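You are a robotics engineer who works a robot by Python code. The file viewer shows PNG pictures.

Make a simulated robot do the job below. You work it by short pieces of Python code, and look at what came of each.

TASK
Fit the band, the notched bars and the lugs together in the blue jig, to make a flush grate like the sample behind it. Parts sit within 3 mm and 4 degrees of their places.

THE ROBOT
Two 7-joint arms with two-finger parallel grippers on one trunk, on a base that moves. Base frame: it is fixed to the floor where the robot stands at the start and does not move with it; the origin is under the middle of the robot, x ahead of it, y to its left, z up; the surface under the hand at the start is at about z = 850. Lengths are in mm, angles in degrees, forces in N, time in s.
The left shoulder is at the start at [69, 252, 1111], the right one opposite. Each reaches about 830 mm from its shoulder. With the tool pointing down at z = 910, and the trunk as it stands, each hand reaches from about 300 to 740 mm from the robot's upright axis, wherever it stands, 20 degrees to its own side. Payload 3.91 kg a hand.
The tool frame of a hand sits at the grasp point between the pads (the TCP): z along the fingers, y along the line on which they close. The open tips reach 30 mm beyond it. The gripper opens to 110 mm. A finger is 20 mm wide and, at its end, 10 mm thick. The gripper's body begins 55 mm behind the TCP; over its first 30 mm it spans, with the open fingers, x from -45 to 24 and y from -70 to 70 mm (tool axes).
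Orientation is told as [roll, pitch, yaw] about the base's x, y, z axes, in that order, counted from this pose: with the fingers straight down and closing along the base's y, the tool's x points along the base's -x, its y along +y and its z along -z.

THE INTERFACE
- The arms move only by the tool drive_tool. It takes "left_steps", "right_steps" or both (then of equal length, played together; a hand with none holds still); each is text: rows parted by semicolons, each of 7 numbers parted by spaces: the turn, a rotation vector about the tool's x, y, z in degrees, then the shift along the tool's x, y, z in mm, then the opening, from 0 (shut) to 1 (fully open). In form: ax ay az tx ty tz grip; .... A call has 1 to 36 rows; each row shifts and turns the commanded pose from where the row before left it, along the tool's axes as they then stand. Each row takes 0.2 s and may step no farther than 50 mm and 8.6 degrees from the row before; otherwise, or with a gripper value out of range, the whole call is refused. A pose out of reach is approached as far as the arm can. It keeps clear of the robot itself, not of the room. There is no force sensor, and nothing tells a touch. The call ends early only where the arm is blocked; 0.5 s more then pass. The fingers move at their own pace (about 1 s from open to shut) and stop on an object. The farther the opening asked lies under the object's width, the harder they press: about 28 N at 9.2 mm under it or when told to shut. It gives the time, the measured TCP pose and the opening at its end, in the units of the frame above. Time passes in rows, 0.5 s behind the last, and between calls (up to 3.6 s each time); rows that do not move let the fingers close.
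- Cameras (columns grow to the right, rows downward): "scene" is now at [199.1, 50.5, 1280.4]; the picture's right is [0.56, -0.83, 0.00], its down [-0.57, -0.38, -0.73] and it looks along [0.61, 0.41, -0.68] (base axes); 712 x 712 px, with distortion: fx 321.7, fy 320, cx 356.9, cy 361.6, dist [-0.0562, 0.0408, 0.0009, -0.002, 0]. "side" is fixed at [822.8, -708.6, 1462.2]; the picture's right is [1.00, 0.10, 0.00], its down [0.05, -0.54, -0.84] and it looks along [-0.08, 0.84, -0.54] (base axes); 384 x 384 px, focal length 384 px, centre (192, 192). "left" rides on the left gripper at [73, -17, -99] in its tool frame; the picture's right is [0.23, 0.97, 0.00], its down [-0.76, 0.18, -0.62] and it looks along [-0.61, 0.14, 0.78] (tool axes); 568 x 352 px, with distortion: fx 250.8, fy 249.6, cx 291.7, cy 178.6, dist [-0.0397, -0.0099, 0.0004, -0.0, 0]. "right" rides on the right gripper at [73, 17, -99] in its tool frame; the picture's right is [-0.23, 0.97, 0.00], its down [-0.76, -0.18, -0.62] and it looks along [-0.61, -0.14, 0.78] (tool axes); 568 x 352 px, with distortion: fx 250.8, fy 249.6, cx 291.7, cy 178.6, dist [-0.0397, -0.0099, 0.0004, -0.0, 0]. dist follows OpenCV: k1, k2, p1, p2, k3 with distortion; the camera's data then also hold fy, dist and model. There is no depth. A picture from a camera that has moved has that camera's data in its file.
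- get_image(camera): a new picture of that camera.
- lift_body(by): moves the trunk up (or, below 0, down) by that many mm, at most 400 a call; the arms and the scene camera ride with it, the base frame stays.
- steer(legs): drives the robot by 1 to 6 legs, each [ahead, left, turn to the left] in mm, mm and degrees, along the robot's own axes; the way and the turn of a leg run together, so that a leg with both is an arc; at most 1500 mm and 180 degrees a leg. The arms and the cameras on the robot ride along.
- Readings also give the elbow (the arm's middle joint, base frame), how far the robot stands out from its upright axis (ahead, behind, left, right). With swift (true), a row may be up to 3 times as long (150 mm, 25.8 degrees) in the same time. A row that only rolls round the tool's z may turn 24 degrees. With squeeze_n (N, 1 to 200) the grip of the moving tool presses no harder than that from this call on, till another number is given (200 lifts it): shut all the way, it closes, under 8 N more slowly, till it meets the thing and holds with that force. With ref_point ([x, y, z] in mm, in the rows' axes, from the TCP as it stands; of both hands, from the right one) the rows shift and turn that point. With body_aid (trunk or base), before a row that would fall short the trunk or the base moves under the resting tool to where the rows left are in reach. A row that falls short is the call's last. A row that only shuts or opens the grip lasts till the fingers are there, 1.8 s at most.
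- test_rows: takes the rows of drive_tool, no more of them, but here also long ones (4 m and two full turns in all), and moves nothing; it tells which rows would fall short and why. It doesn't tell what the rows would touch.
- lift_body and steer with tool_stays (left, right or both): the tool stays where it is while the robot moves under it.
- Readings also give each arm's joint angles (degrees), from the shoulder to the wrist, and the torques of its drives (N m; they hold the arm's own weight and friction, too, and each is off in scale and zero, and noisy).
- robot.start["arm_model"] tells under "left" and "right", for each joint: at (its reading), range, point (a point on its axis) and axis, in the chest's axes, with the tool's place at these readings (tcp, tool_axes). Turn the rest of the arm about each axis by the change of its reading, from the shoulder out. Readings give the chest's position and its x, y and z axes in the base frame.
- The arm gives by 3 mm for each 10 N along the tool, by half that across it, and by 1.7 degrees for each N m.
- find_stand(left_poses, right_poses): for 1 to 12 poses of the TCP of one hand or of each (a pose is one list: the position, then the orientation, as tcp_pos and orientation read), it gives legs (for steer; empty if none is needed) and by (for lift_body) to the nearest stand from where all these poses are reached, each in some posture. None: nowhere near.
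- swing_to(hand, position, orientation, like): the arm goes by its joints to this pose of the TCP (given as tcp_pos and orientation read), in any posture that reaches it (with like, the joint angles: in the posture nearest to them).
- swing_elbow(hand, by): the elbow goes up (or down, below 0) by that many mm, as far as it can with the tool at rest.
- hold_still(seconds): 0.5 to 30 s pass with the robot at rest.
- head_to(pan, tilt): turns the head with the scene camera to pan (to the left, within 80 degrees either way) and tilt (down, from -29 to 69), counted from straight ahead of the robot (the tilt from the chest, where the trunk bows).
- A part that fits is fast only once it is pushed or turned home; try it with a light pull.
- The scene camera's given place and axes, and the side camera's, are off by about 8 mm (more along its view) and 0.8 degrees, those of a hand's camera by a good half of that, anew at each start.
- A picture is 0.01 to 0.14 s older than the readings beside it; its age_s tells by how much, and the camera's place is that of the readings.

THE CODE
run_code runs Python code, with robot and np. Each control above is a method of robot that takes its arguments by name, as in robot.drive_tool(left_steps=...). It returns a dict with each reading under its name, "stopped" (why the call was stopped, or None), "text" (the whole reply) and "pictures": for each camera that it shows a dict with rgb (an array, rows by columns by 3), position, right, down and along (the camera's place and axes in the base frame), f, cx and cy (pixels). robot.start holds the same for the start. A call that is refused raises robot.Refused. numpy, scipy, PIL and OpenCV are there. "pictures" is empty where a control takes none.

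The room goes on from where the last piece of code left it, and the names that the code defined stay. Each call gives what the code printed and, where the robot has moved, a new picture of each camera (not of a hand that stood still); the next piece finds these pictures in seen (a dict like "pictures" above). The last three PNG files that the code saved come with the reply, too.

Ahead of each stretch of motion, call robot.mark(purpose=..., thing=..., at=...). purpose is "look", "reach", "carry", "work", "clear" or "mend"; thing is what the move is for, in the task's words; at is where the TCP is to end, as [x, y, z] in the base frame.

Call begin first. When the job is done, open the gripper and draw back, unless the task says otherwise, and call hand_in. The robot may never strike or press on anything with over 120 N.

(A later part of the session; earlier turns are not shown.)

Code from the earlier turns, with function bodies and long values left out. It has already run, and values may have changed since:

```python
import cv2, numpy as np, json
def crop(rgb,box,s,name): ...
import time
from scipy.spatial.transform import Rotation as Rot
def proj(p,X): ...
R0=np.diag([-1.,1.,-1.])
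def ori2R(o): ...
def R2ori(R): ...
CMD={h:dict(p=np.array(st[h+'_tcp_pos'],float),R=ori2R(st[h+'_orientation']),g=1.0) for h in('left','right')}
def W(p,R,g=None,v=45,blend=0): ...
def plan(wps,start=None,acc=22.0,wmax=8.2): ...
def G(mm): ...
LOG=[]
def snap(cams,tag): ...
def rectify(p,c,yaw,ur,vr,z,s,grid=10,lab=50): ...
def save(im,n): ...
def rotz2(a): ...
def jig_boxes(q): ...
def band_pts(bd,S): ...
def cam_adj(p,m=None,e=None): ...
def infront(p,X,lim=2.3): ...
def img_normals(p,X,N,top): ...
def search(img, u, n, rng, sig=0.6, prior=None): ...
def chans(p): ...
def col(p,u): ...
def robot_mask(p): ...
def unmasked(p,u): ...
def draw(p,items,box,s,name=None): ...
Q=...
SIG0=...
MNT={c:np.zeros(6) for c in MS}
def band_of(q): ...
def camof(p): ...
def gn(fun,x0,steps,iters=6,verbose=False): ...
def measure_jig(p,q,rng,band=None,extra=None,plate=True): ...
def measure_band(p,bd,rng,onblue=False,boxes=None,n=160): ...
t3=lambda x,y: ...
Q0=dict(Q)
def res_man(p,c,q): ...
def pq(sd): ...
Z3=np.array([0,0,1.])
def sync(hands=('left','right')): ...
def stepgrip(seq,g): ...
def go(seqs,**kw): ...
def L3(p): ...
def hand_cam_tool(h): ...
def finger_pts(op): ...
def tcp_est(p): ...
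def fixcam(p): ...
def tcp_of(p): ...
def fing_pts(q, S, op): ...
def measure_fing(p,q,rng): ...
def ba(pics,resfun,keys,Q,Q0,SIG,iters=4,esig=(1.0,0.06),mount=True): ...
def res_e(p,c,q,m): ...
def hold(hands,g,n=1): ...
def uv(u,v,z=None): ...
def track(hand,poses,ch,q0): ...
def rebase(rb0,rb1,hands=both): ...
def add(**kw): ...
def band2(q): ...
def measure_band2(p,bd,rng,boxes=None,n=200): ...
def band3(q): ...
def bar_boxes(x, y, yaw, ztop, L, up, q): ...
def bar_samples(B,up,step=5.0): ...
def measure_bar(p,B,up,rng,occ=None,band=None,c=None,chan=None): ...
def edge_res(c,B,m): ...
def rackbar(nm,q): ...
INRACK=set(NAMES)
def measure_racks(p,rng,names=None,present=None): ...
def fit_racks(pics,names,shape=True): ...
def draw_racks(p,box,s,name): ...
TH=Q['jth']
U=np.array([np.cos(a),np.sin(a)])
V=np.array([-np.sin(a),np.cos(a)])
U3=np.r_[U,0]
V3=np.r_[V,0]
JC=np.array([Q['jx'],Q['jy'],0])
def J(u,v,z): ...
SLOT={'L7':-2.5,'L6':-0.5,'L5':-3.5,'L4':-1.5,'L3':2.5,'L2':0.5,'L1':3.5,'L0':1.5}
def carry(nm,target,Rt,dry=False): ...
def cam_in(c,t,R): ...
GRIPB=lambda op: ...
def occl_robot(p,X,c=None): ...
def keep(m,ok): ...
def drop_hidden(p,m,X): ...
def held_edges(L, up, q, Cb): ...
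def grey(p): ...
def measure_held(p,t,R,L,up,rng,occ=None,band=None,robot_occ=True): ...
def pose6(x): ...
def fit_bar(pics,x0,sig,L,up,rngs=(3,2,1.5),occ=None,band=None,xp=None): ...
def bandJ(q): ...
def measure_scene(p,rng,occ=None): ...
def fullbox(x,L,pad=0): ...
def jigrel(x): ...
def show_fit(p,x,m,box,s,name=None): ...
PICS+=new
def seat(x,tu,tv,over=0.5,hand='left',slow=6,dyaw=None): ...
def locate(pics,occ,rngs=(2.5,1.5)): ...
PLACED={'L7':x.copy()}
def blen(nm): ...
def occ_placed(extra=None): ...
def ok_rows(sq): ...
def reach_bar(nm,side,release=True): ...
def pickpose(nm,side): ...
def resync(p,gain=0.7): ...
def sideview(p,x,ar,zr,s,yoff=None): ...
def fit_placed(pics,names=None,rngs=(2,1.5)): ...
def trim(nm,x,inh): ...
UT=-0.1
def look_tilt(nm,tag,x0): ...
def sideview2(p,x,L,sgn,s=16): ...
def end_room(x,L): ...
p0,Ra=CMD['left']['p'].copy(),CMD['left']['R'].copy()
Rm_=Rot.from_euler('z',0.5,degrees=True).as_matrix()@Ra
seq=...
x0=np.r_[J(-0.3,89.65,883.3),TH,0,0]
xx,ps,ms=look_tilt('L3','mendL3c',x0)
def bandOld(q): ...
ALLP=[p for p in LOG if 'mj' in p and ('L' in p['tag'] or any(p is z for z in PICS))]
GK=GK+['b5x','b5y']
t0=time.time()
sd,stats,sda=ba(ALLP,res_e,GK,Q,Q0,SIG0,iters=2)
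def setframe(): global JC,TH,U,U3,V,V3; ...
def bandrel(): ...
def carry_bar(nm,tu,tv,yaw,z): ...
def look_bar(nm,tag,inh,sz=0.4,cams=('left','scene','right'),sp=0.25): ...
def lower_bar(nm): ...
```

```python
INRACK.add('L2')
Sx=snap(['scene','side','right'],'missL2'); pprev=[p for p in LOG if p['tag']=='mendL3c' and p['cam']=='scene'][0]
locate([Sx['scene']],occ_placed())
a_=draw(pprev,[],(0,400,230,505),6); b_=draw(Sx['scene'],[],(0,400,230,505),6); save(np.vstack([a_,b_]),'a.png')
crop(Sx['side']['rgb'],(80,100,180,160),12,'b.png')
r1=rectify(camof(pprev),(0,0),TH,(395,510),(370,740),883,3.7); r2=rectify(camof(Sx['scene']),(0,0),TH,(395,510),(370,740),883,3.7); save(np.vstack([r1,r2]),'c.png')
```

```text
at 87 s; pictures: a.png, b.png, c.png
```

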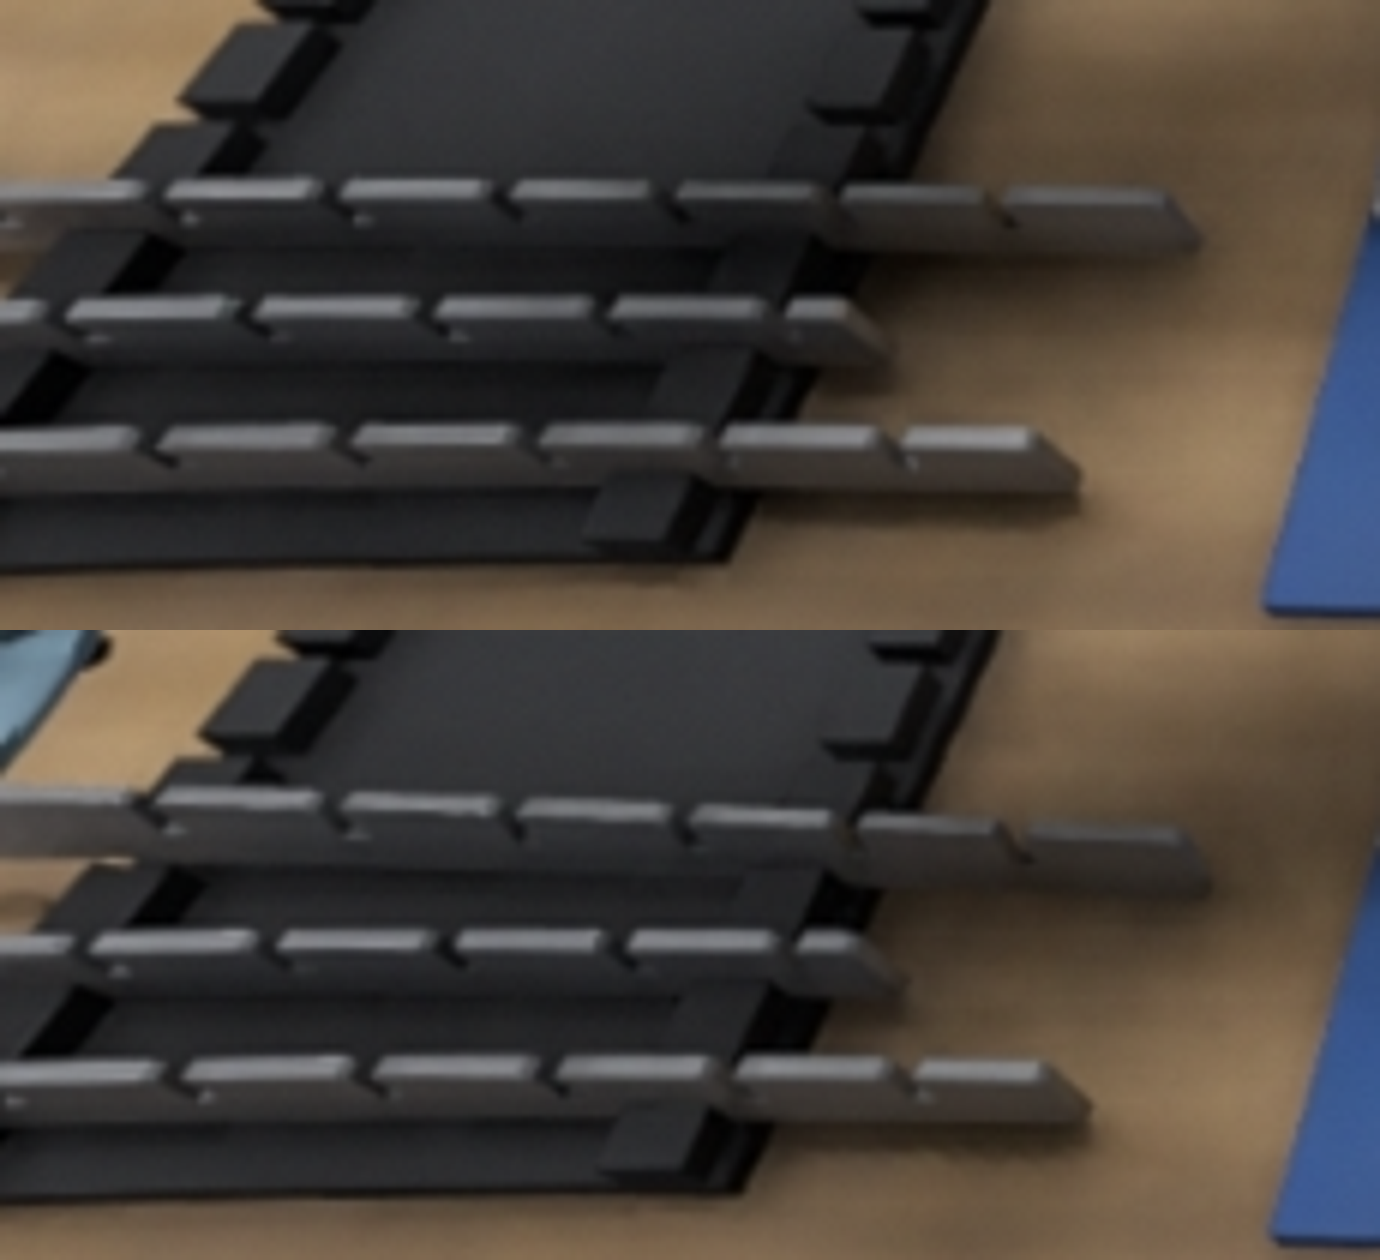

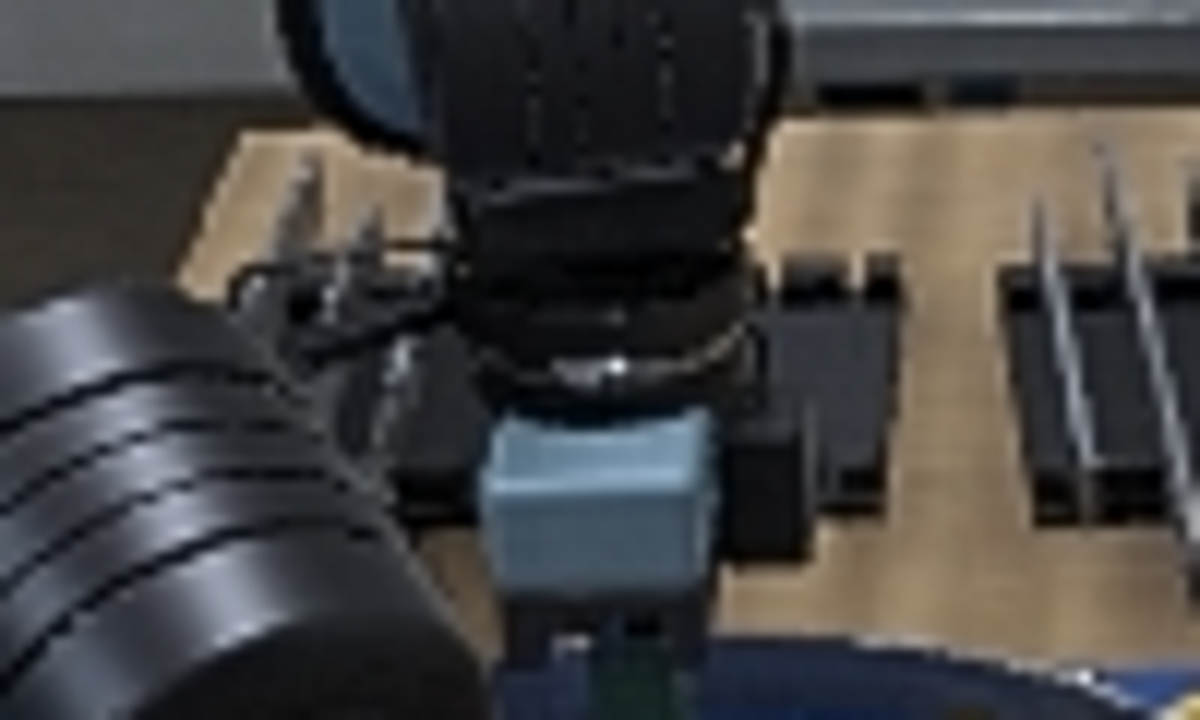

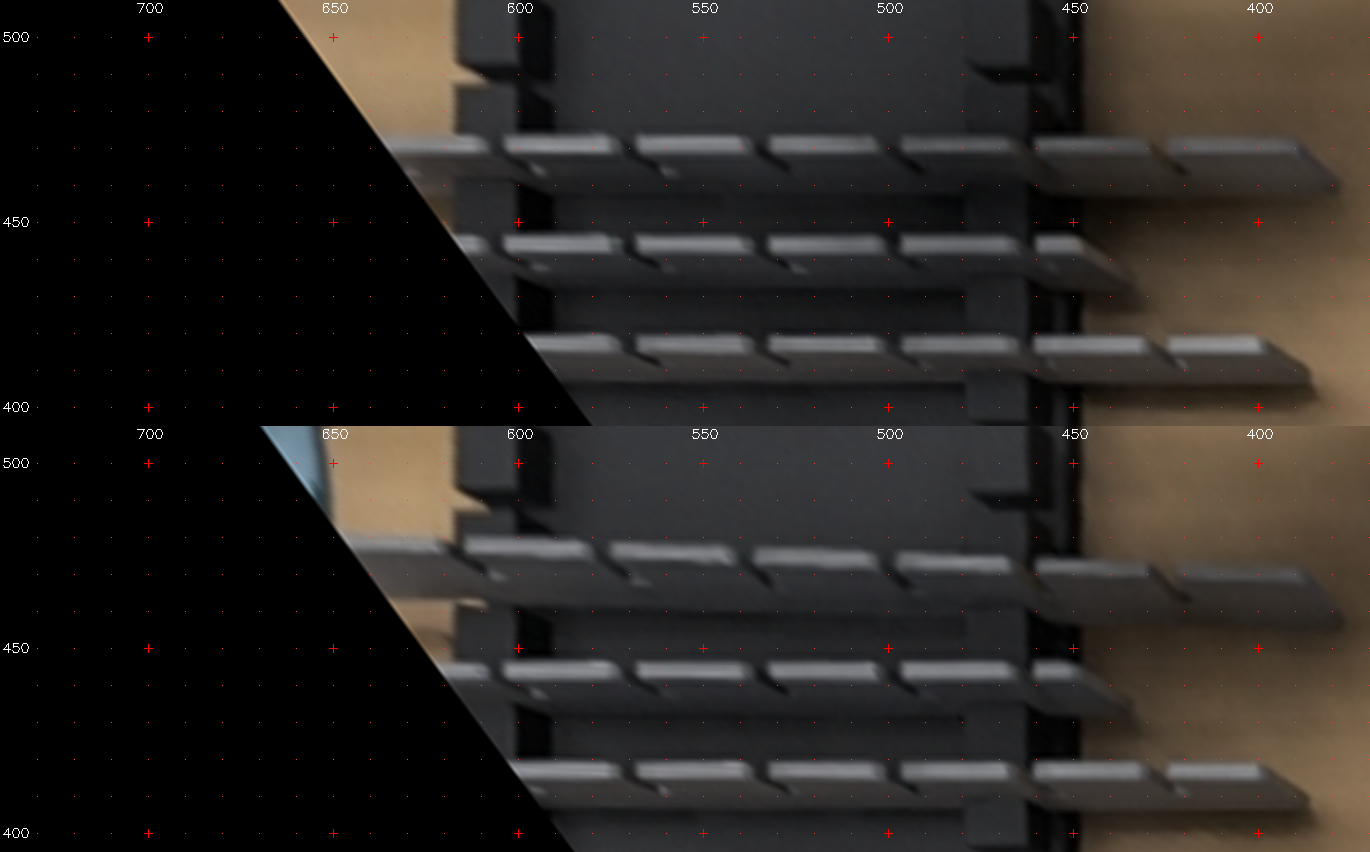

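```python
p=Sx['scene']
for x0 in (np.r_[uv(473,553.5),888.5,TH+89,-4,0],np.r_[uv(472,553.0),889.5,TH+89.5,-4.5,0]):
    xx,s_,ms=fit_bar([p],x0,[2,2,3,1.5,2,2],blen('L2'),True,rngs=(3,2,1.5,1.5)); print(xx[:2]@rotz2(TH),xx[2:]-[0,TH+90,0,0],s_,len(ms[0][0]))
t,R=pose6(xx); draw(p,[(proj(camof(p),ms[0][0][:,:3]@R.T+t),(0,255,255)),(ms[0][1],(255,0,255))],(0,415,215,460),6.5,'a.png')
for nm in('L1','L0'):
    x0=np.r_[Q[nm+'x'],Q[nm+'y'],883.1,Q[nm+'a'],0,0]; x1,s_,ms=fit_bar([p],x0,[2,2,3,1.5,2,2],blen(nm),True,rngs=(3,2,1.5,1.5)); print(nm,x1-x0)
```

```text
[473.02 552.89] [888.8   -0.48  -3.52   3.84] [1.41 0.83 1.69 0.46 0.92 1.22] 140
[472.35 552.56] [890.13  -0.27  -3.95   3.86] [1.38 0.84 1.69 0.47 0.92 1.22] 135
L1 [-0.67  0.15 -0.08 -0.07  0.22  0.07]
L0 [-0.65  0.12  0.2  -0.24  0.35  1.29]
at 87 s; pictures: a.png
```

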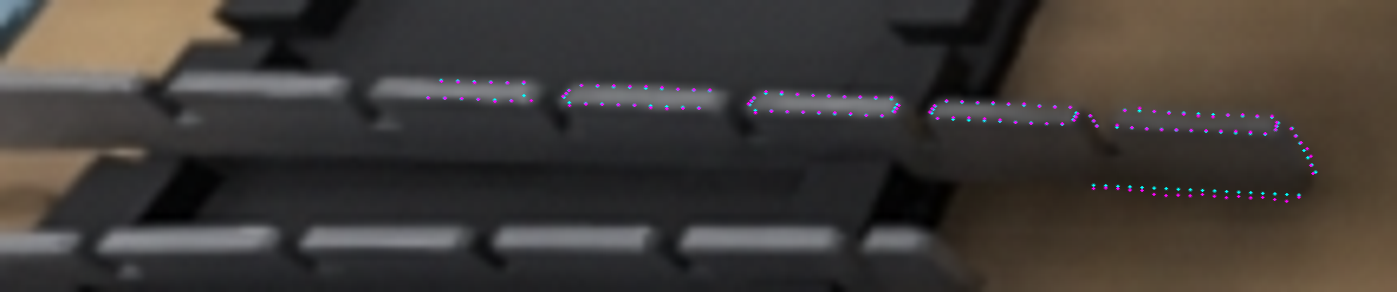

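```python
xb=np.r_[uv(472.8,552.6),890.0,TH+89.7,-4.2,0]; t,R=pose6(xb); Rp=R@R0; pp=t+R@[0,0,11.4]
p0,Ra=CMD['left']['p'],CMD['left']['R']
sq=plan({'left':[W(np.r_[p0[:2],942],Ra,v=28,blend=14),W(pp+R@[0,0,36],Rp)]}); sq['left']=stepgrip(sq['left'],G(21)); ok_rows(sq)
robot.mark(purpose='mend',thing='notched bar',at=L3(pp)); o=go(sq)
p=snap(['left'],'overL2')['left']; fixcam(p)
x0=xb.copy(); x0[5]=5
xx,s_,ms=fit_bar([p],x0,[2,2,2,1,1.5,4],blen('L2'),True,rngs=(5,4,3,2,1.5)); print(xx[:2]@rotz2(TH),xx[2:]-[0,TH+90,0,0],s_,len(ms[0][0]))
show_fit(p,xx,ms[0],(180,0,440,240),4.5,'a.png');
```

```text
left 14 rows t= 89.8 cmd [393.1 608.7 937.3] read-cmd [-2.   0.7 -2.1] [-0.21  0.07 -0.06] open 21.0 q [114.2, 78.4, -82.0, 125.3, 88.5, -96.3, 136.5]
[473.57 553.73] [889.92  -0.09  -3.59   5.01] [0.39 0.08 0.99 0.13 0.79 3.98] 92
at 90 s; pictures: scene, left, side, a.png
```

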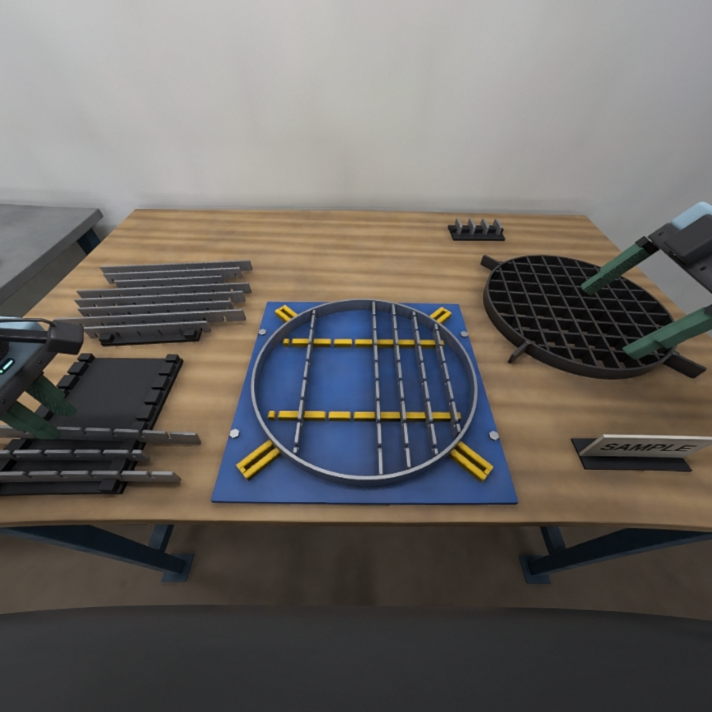

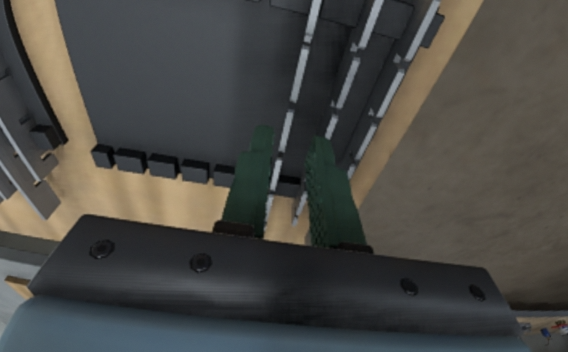

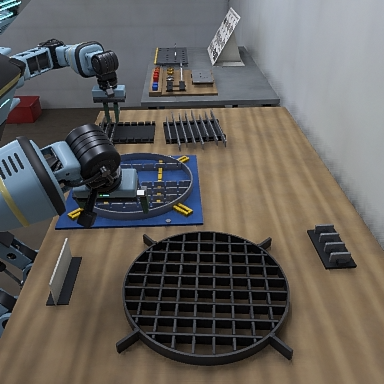

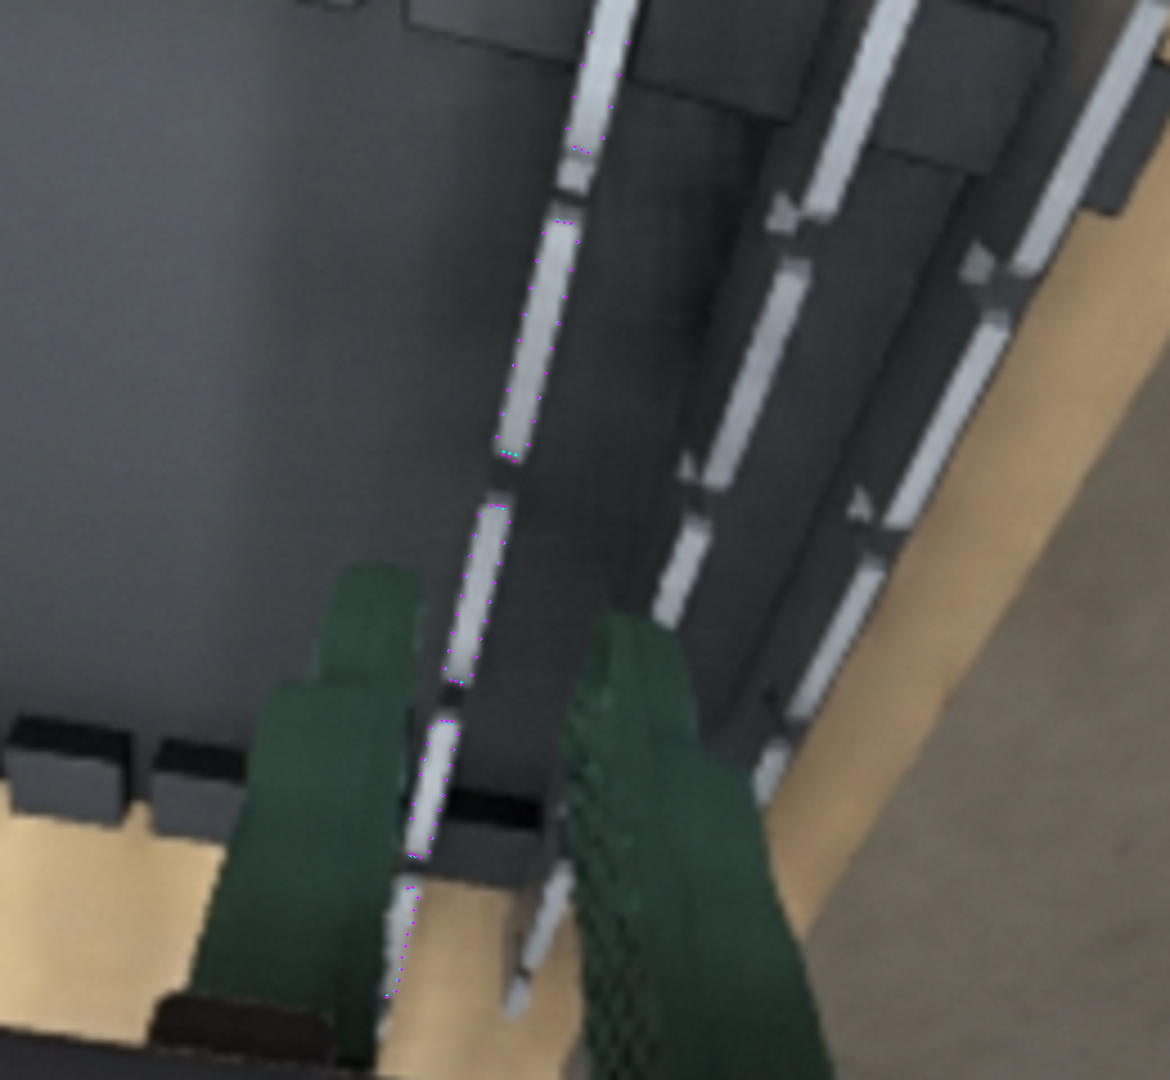

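```python
x0=xx.copy(); x0[5]=6.5
xx,s_,ms=fit_bar([p,Sx['scene']],x0,[2,2,2,1,1.5,1],blen('L2'),True,rngs=(2,1.5)); print(xx[:2]@rotz2(TH),xx[2:]-[0,TH+90,0,0],s_)
resync(p,0.7)
xb=np.r_[xx[:3]-1.5*U3,TH+90,xx[4],0]; t,R=pose6(xb); Rp=R@R0; pp=t+R@[0,0,12.2]
sq=plan({'left':[W(pp,Rp,v=14)]}); sq['left']=stepgrip(sq['left'],G(21)); o=go(sq)
def close_on(hand='left',lo=2.5,hi=5.5):
    o=go(hold([hand],0.0,1))
    if o[hand+'_opening']>hi: o=go(hold([hand],0.0,1))
    if not lo<o[hand+'_opening']<hi: raise RuntimeError('grip %s'%o[hand+'_opening'])
close_on()
p=snap(['left'],'gripL2')['left']; fixcam(p); tt,Rr=tcp_of(p)
x1,s_,ms=fit_bar([p],xb,[2,2,1,1,0.5,1],blen('L2'),True,rngs=(4,3,2,1.5)); inh=Rr.T@(x1[:3]-tt); print(inh,x1[3:]-R2ori(Rr)[::-1],s_)
show_fit(p,x1,ms[0],(180,0,440,240),4.5,'a.png');
```

```text
[473.42 554.25] [888.51  -0.12  -4.41   6.46] [0.21 0.08 0.33 0.09 0.21 0.78]
left 4 rows t= 91.1 cmd [391.7 612.7 900.7] read-cmd [ 1.6  1.2 -1.3] [ 0.17  0.12 -0.06] open 21.0 q [109.6, 78.5, -84.1, 124.7, 83.4, -91.6, 136.5]
left 1 rows t= 91.8 cmd [391.7 612.7 900.7] read-cmd [ 1.2  1.3 -1.1] [-0.11 -0.02 -0.07] open 3.8 q [109.6, 78.6, -84.1, 124.7, 83.7, -91.5, 136.2]
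[0.07 0.04 9.95] [-0.17 -0.14 -0.03] [0.29 0.23 0.81 0.22 0.49 1.  ]
at 92 s; pictures: scene, left, side, a.png
```

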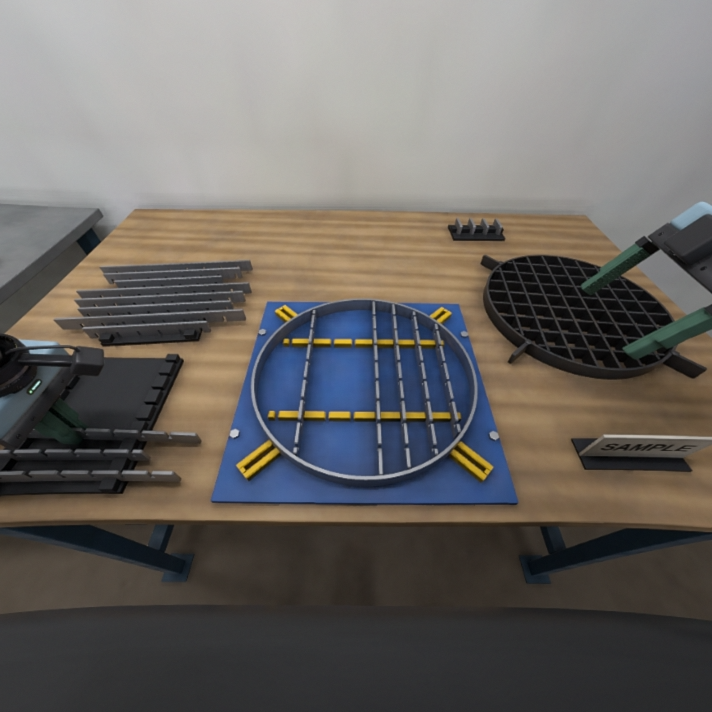

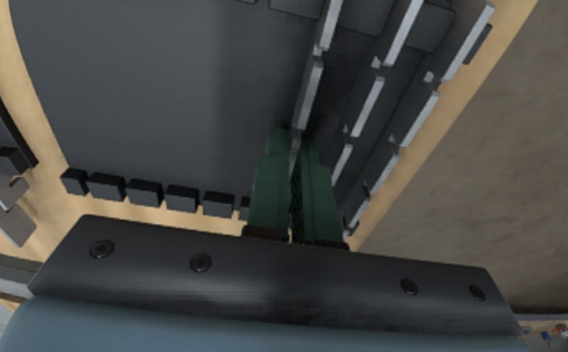

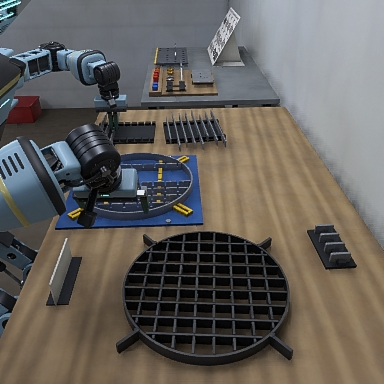

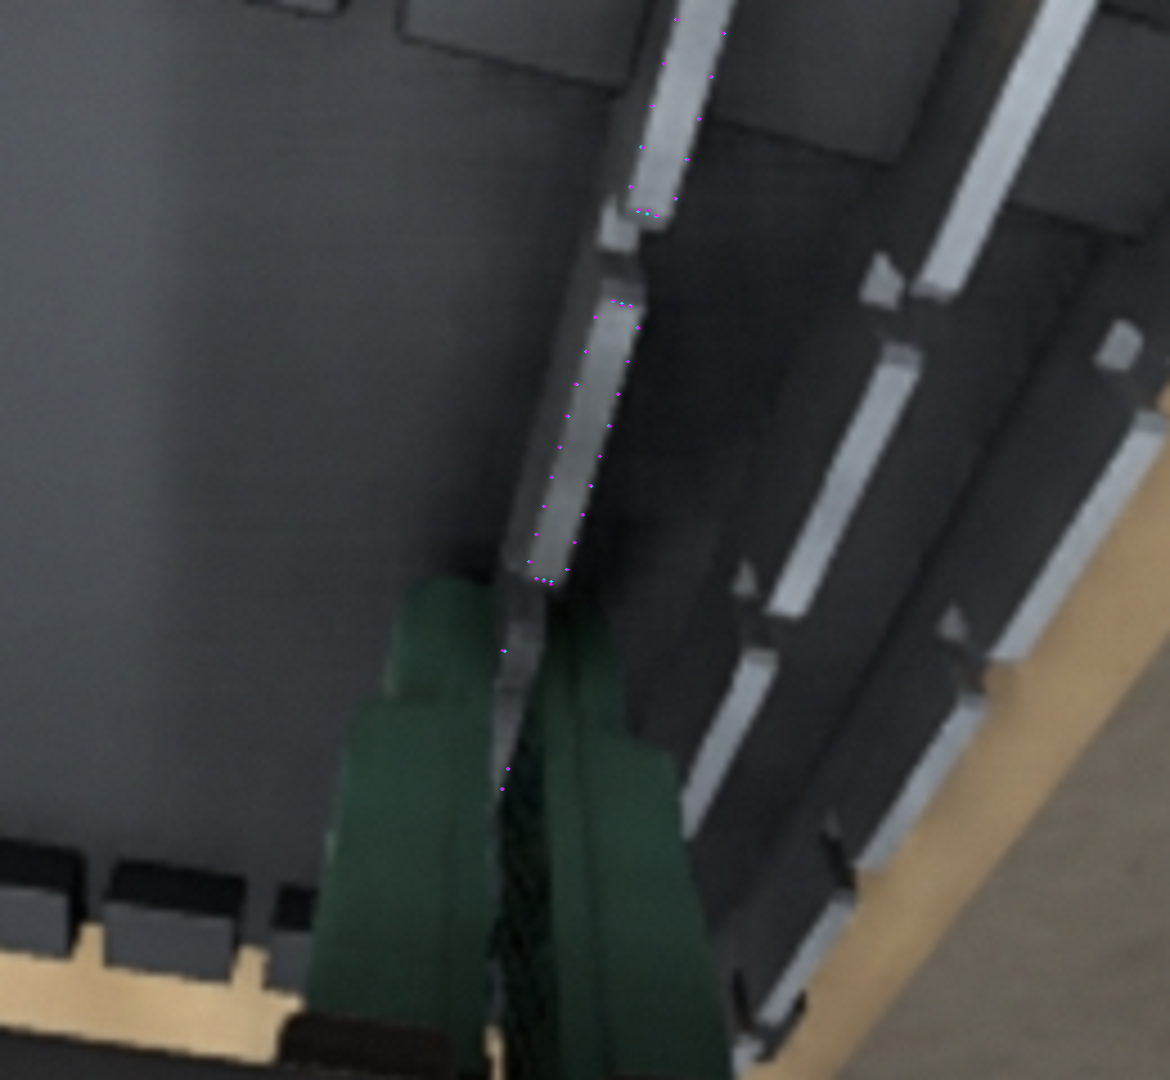

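```python
nm='L2'; tv=SLOT[nm]*Q['pitch']; inh=np.array([0.1,0,10.4]); ub=bandrel()[0]
p0,Ra=CMD['left']['p'],CMD['left']['R']; Rt=ori2R([0,0,TH]); tg=J(ub,tv,915.5+inh[2])
sq=plan({'left':[W(np.r_[p0[:2],958],Ra,v=25,blend=14),W(np.r_[tg[:2],946],Rt,blend=14),W(tg,Rt,v=14)]}); sq['left']=stepgrip(sq['left'],0.); ok_rows(sq)
robot.mark(purpose='carry',thing='notched bar',at=L3(J(0,tv,894))); o=go(sq); INRACK.discard(nm)
x,ps,ms=look_bar(nm,'hover',inh,sz=1.0,sp=1.0)
show_fit(ps[0],x,ms[0],(130,0,510,250),3,'a.png'); show_fit(ps[2],x,ms[2],(210,100,420,210),6.5,'b.png'); show_fit(ps[1],x,ms[1],(300,350,400,490),7,'c.png');
```

```text
left 17 rows t= 95.7 cmd [551.5 261.  925.9] read-cmd [ 3.2  1.  -0.9] [ 0.11 -0.09  0.13] open 3.8 q [116.0, 13.8, -85.0, 88.5, 86.7, -94.2, 74.8]
hover L2 rel [ 2.98 17.63 29.31  0.24  0.12  0.03] sd [0.2  0.13 0.32 0.1  0.22 0.29] prior [ 2.58 17.23 31.2   0.1  -0.18  0.11] [(335, 0.29), (876, 0.18), (490, 0.39)] [73, 79, 106] tcp-cmd [ 3.07 -0.31 -1.38] room [ 4.19 -2.69] band [-0.46  0.13]
at 96 s; pictures: scene, left, side, a.png, b.png, c.png
```

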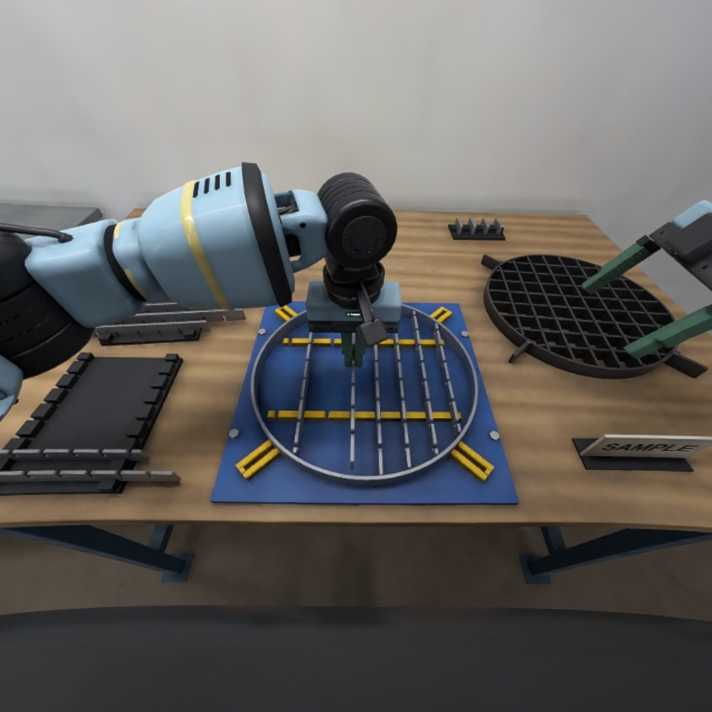

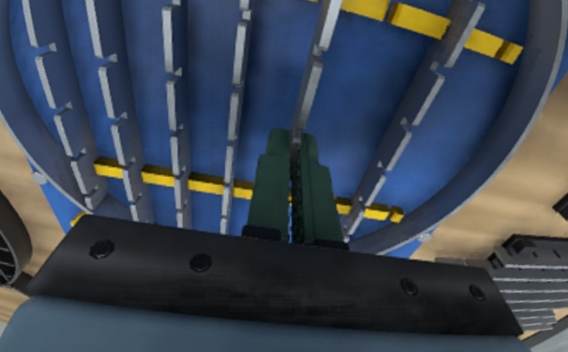

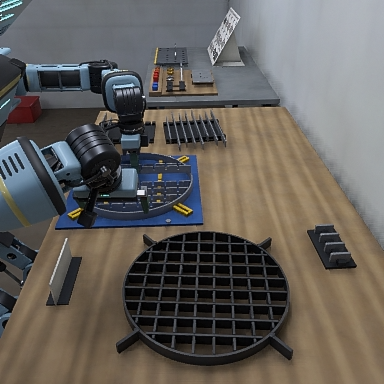

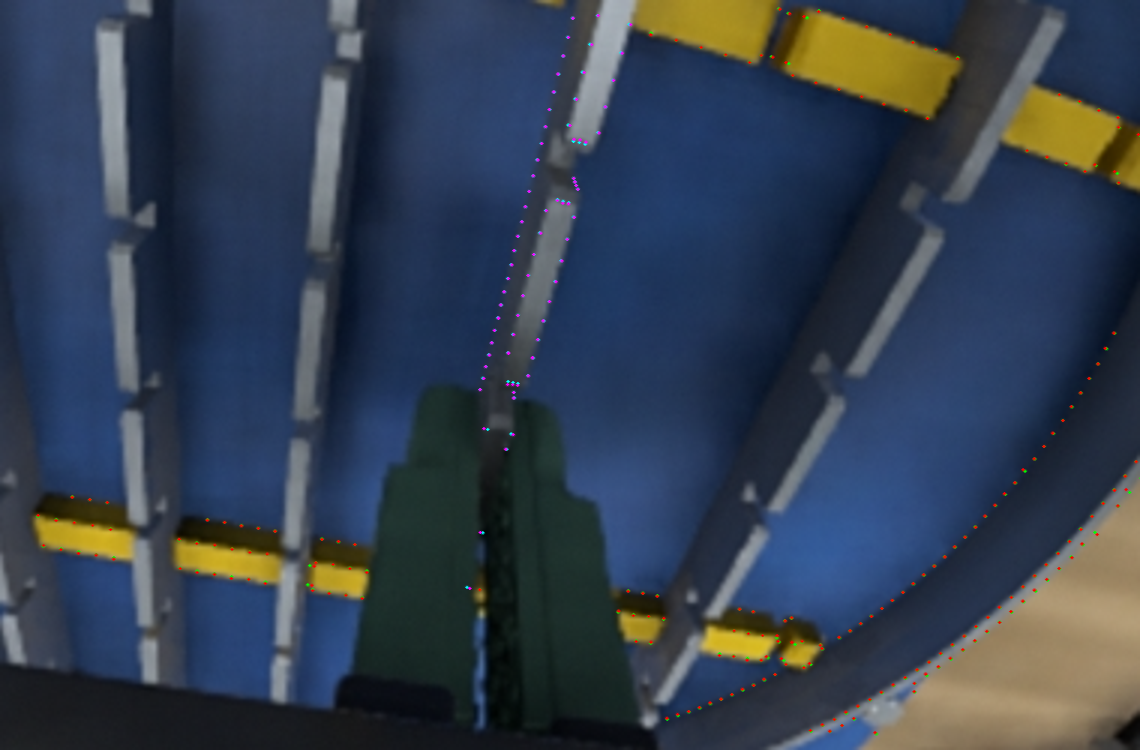

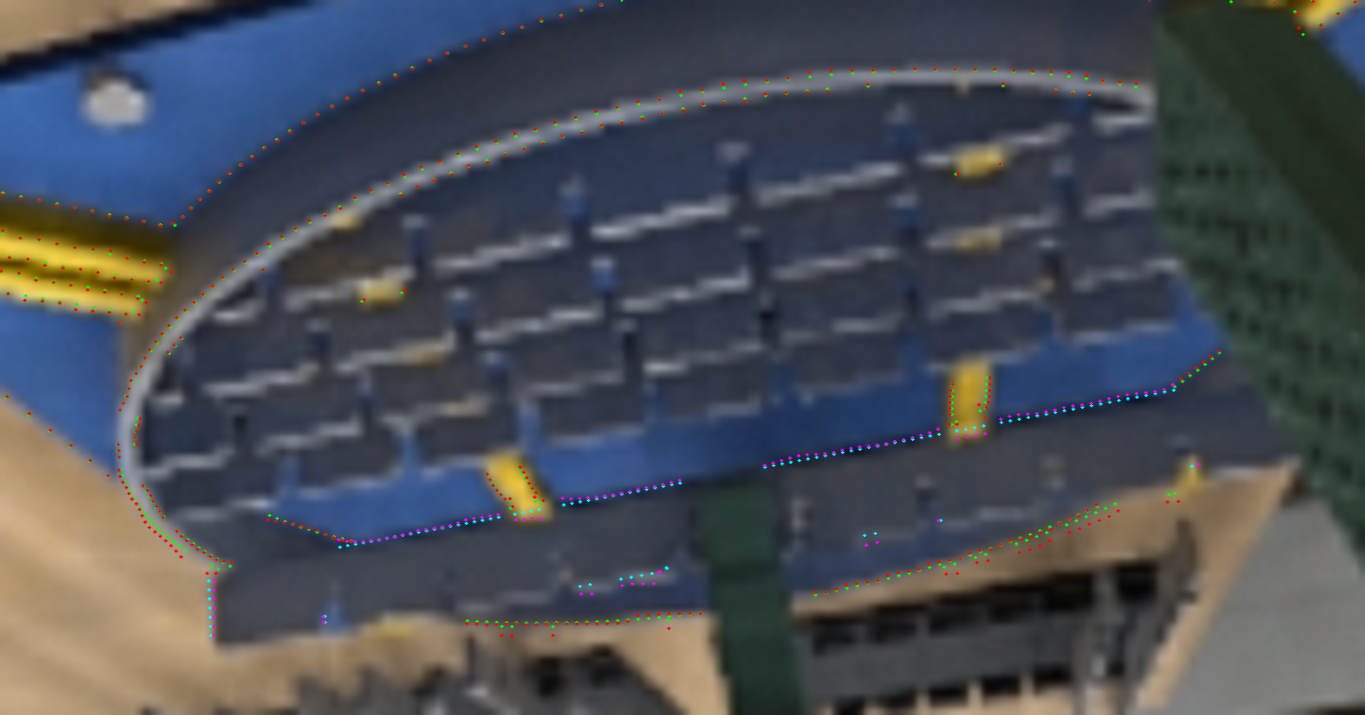

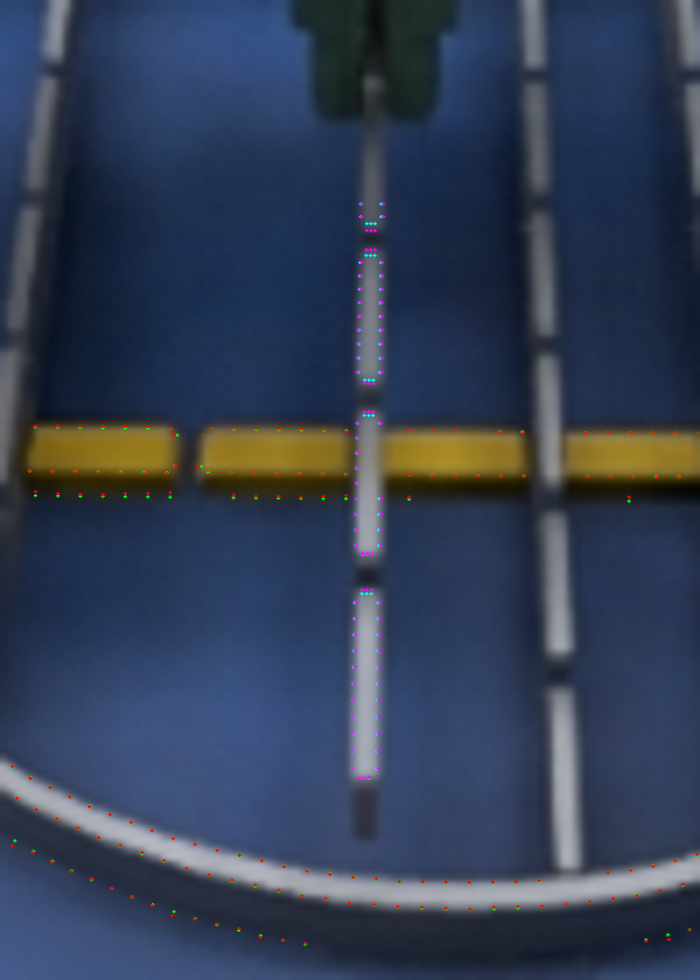

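```python
_mh=measure_held
def measure_held(p,t,R,L,up,rng,occ=None,band=None,robot_occ=True):
    m=_mh(p,t,R,L,up,rng,occ,band,robot_occ)
    return keep(m,m[0][:,9]==4) if p['cam']=='right' and len(m[0]) and not p.get('all') else m
occ=np.vstack([jig_boxes(Q)[1:],occ_placed()]); tt,Rr=tcp_of(ps[0]); e=R2ori(Rr); xp=np.r_[tt+Rr@[inh[0],0,inh[2]],e[2],e[1],e[0]]
for sub in([0],[1],[2],[0,1,2]):
    x,s_,ms=fit_bar([ps[i] for i in sub],xp,[1,0.5,0.8,0.2,0.7,0.5],blen(nm),True,band=bandJ(Q),occ=occ); print(sub,jigrel(x),s_)
resync(ps[0],0.6)
def settle_lower(nm,inh,x=None,sp=0.25):
    tv=SLOT[nm]*Q['pitch']; bias=-np.sign(tv)*(1.6 if abs(SLOT[nm])>1 else 0.0)
    for k in range(4):
        if x is None or k>0: x,ps,ms=look_bar(nm,'hover%d'%k,inh,sp=sp)
        r=jigrel(x); room=end_room(x,blen(nm))
        if abs(r[0])>4.5 or abs(r[1]-tv)>4 or abs(r[3])>0.8 or abs(r[4])>0.8 or not 25.5<r[2]<33: raise RuntimeError('odd hover')
        if min(room)>=(0.6 if abs(SLOT[nm])>1 else min(0.55,np.mean(room)-0.3)): break
        d=(bandrel()[0]-r[0])*U3+(tv+bias-r[1])*V3-max(0,min(2,r[2]-27.7))*Z3
        Rn=Rot.from_euler('z',-0.6*r[3],degrees=True).as_matrix()@CMD['left']['R']
        go({'left':[(CMD['left']['p']+d,Rn,0.)]})
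    else: raise RuntimeError('no room')
    p0,Ra=CMD['left']['p'],CMD['left']['R']; Rn=Rot.from_euler('z',-0.5*r[3],degrees=True).as_matrix()@Ra
    d=(UT-r[0])*U3+(tv-r[1])*V3; h=r[2]+0.1
    sq=plan({'left':[W(p0-(h-22)*Z3,Ra,v=5,blend=2),W(p0+d-(h-13)*Z3,Rn,v=6,blend=2),W(p0+d-h*Z3,Rn,v=6)]},acc=6); sq['left']=stepgrip(sq['left'],0.)
    o=go(sq)
    x,ps,ms=look_bar(nm,'down',inh,1.0,sp=1.0); r=jigrel(x); PLACED[nm]=x.copy(); resync(ps[0],0.5)
    show_fit(ps[0],x,ms[0],(130,0,510,250),3,'a.png')
    if abs(r[0])>1.2 or abs(r[1]-tv)>1 or abs(r[2])>1.5 or abs(r[4])>0.6: raise RuntimeError('not seated')
    return ps
inh=Rr.T@(x[:3]-tt); print(inh)
ps=settle_lower(nm,inh,x,sp=0.5)
```

```text
[0] [ 2.62 17.29 31.36  0.06 -0.44  0.1 ] [0.25 0.17 0.62 0.15 0.58 0.29]
[1] [ 2.56 17.25 31.19  0.14 -0.13  0.11] [0.69 0.28 0.75 0.13 0.58 0.5 ]
[2] [ 2.   17.26 31.2   0.12 -0.12  0.12] [0.68 0.49 0.8  0.2  0.7  0.5 ]
[0, 1, 2] [ 2.52 17.32 31.38  0.16 -0.13  0.13] [0.22 0.15 0.58 0.1  0.4  0.29]
[ 0.16  0.09 10.22]
left 1 rows t= 96.4 cmd [550.4 261.  923.9] read-cmd [-0.7  1.7 -2.6] [0.1  0.01 0.22] open 3.8 q [116.6, 14.3, -86.1, 89.6, 87.4, -93.4, 75.5]
hover1 L2 rel [-1.71 18.36 28.34  0.23  0.13  0.19] sd [0.18 0.13 0.36 0.1  0.34 0.29] prior [-1.66 18.28 28.24  0.09 -0.12  0.09] [(326, 0.32), (860, 0.2), (495, 0.4)] [74, 78, 18] tcp-cmd [-0.01  0.15 -2.52] room [-0.55  1.85] band [-0.49  0.15]
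left 1 rows t= 96.9 cmd [551.6 260.8 923.3] read-cmd [ 0.8  0.3 -2.8] [ 0.11 -0.09 -0.24] open 3.8 q [116.5, 14.0, -86.1, 89.1, 87.3, -93.3, 74.8]
hover2 L2 rel [-0.31 17.17 27.56 -0.22  0.15  0.14] sd [0.19 0.14 0.37 0.1  0.35 0.29] prior [-0.24 17.03 27.44 -0.43 -0.13  0.12] [(325, 0.28), (864, 0.19), (509, 0.39)] [67, 77, 18] tcp-cmd [ 0.29 -0.66 -2.67] room [0.84 0.75] band [-0.48  0.13]
left 6 rows t= 98.3 cmd [551.7 261.5 895.6] read-cmd [-1.3  1.7 -0.8] [ 0.14 -0.28 -0.14] open 3.8 q [114.0, 14.4, -87.4, 89.3, 84.7, -91.2, 74.9]
down L2 rel [-0.36 18.4   1.3  -0.07 -0.21 -0.02] sd [0.21 0.16 0.57 0.1  0.42 0.4 ] prior [-0.2  18.45  0.47 -0.2  -0.31 -0.02] [(191, 0.37), (795, 0.17), (528, 0.38)] [53, 73, 55] tcp-cmd [-0.   -0.02 -1.98] room [0.66 0.56] band [-0.39  0.15]
at 98 s; pictures: scene, left, side, a.png
```

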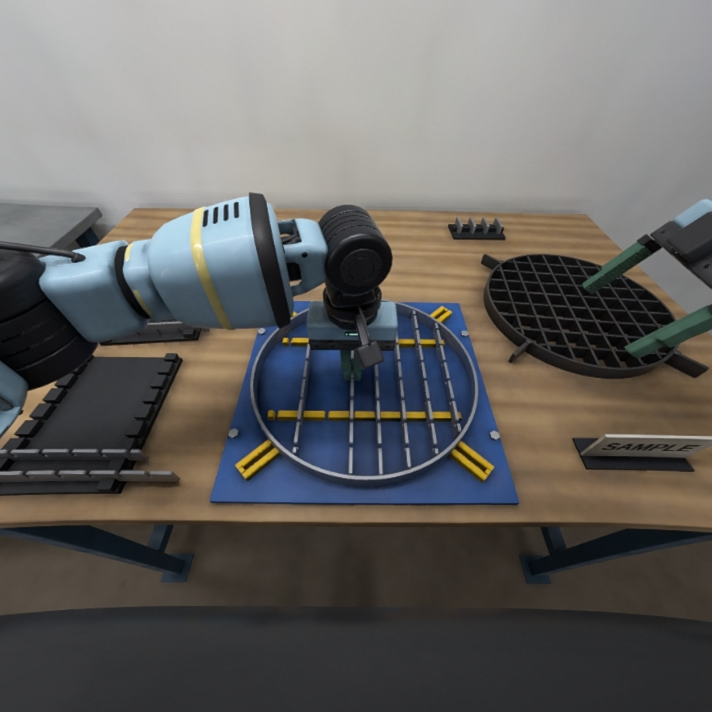

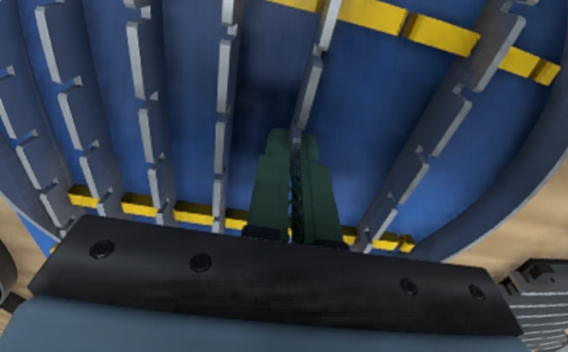

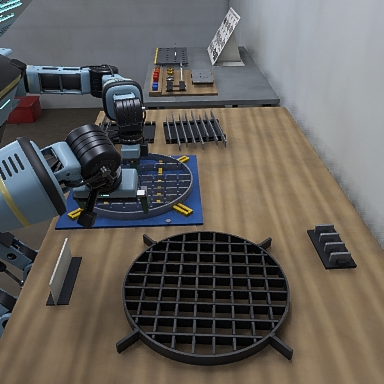

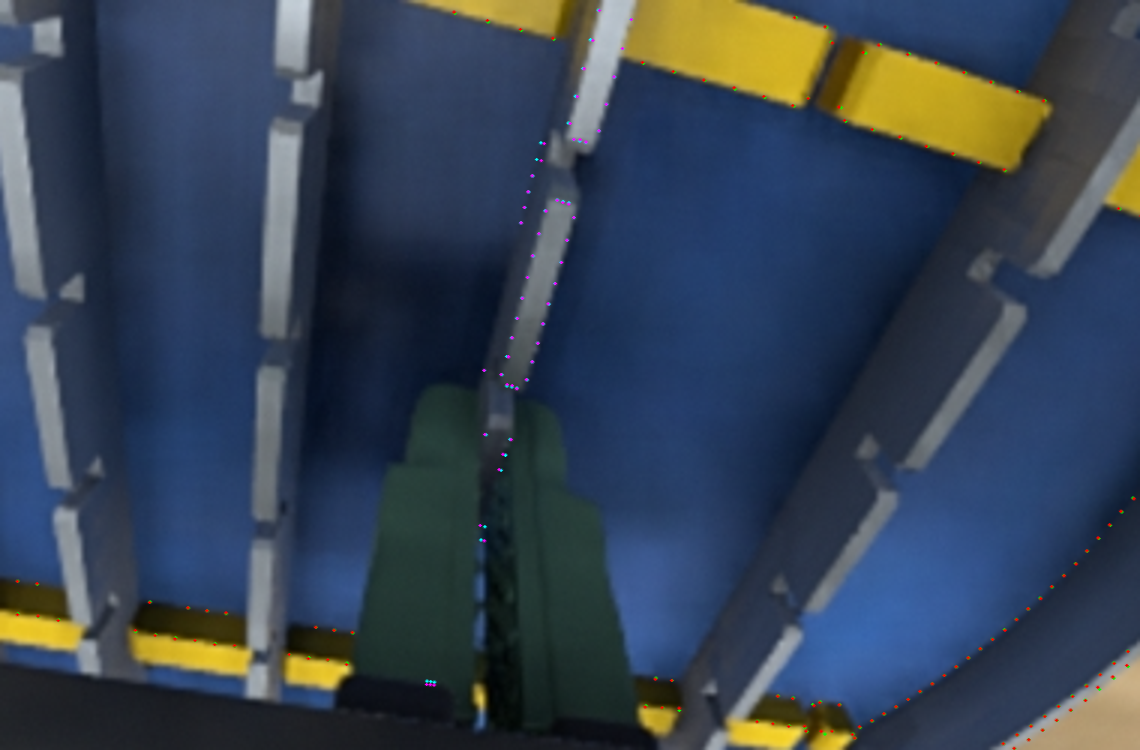

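```python
def carry_bar(nm,tu,tv,yaw,z):
    Rt=ori2R([0,0,TH+yaw]); sq=carry(nm,J(tu,tv,z),Rt); sq['left']+=sq['left'][-1:]*2; ok_rows(sq)
    close_on()
    robot.mark(purpose='carry',thing='notched bar',at=L3(J(tu,tv,894.5))); o=go(sq); INRACK.discard(nm)
    if o['stopped'] or not 2.5<o['left_opening']<5.5: raise RuntimeError('grip')
def lower_bar(nm):
    global inh
    inh,p=reach_bar(nm,1); tv=SLOT[nm]*Q['pitch']; bias=-np.sign(tv)*(1.6 if abs(SLOT[nm])>1 else 0.0)
    carry_bar(nm,bandrel()[0]+inh[0],tv+bias,0,913.5+inh[2])
    return settle_lower(nm,inh)
ZPICK=895.3
ps=lower_bar('L1')
```

```text
left 1 rows t= 98.9 cmd [551.7 261.5 895.6] read-cmd [-1.1  1.8 -0.9] [-0.01  0.1   0.05] open 17.1 q [113.9, 14.2, -87.3, 88.9, 85.0, -91.3, 74.6]
left 18 rows t= 102.9 cmd [364.8 608.9 896. ] read-cmd [-0.2  1.  -1.5] [ 0.01 -0.1   0.13] open 17.1 q [105.3, 84.4, -80.9, 129.2, 86.0, -87.4, 135.0]
L1 bar in tool [-1.02 -1.07 10.58] yaw -0.13 sd [0.19 0.09] 76
left 1 rows t= 103.5 cmd [364.8 608.9 896. ] read-cmd [-0.   0.8 -1.6] [ 0.01 -0.1   0.13] open 3.4 q [105.3, 84.4, -80.9, 129.2, 86.0, -87.3, 135.0]
left 19 rows t= 107.4 cmd [536.  365.9 924.1] read-cmd [-0.8  0.5 -0.8] [0.1  0.01 0.03] open 3.4 q [114.4, 30.9, -84.3, 100.3, 86.9, -94.1, 69.5]
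hover0 L1 rel [ -1.02 123.34  27.89   0.08  -0.02   0.03] sd [0.19 0.13 0.36 0.13 0.23 0.28] prior [ -1.25 123.44  27.99   0.08   0.     0.03] [(178, 0.38), (920, 0.21), (497, 0.41)] [71, 59, 13] tcp-cmd [-0.78 -0.64 -2.59] room [2.   2.64] band [-0.35  0.13]
left 6 rows t= 109.0 cmd [536.6 368.2 896.1] read-cmd [-0.5 -0.3 -3.2] [0.18 0.13 0.17] open 3.4 q [111.8, 31.2, -85.4, 100.0, 84.3, -92.0, 68.9]
down L1 rel [  0.31 125.56   0.89   0.08  -0.45   0.11] sd [0.25 0.15 0.53 0.14 0.43 0.37] prior [  0.09 125.61   0.82   0.11   0.06   0.16] [(143, 0.44), (893, 0.22), (554, 0.4)] [58, 51, 2] tcp-cmd [-0.35 -0.64 -1.76] room [ 1.12 -0.1 ] band [-0.34  0.08]
at 109 s; pictures: scene, left, side, a.png
```

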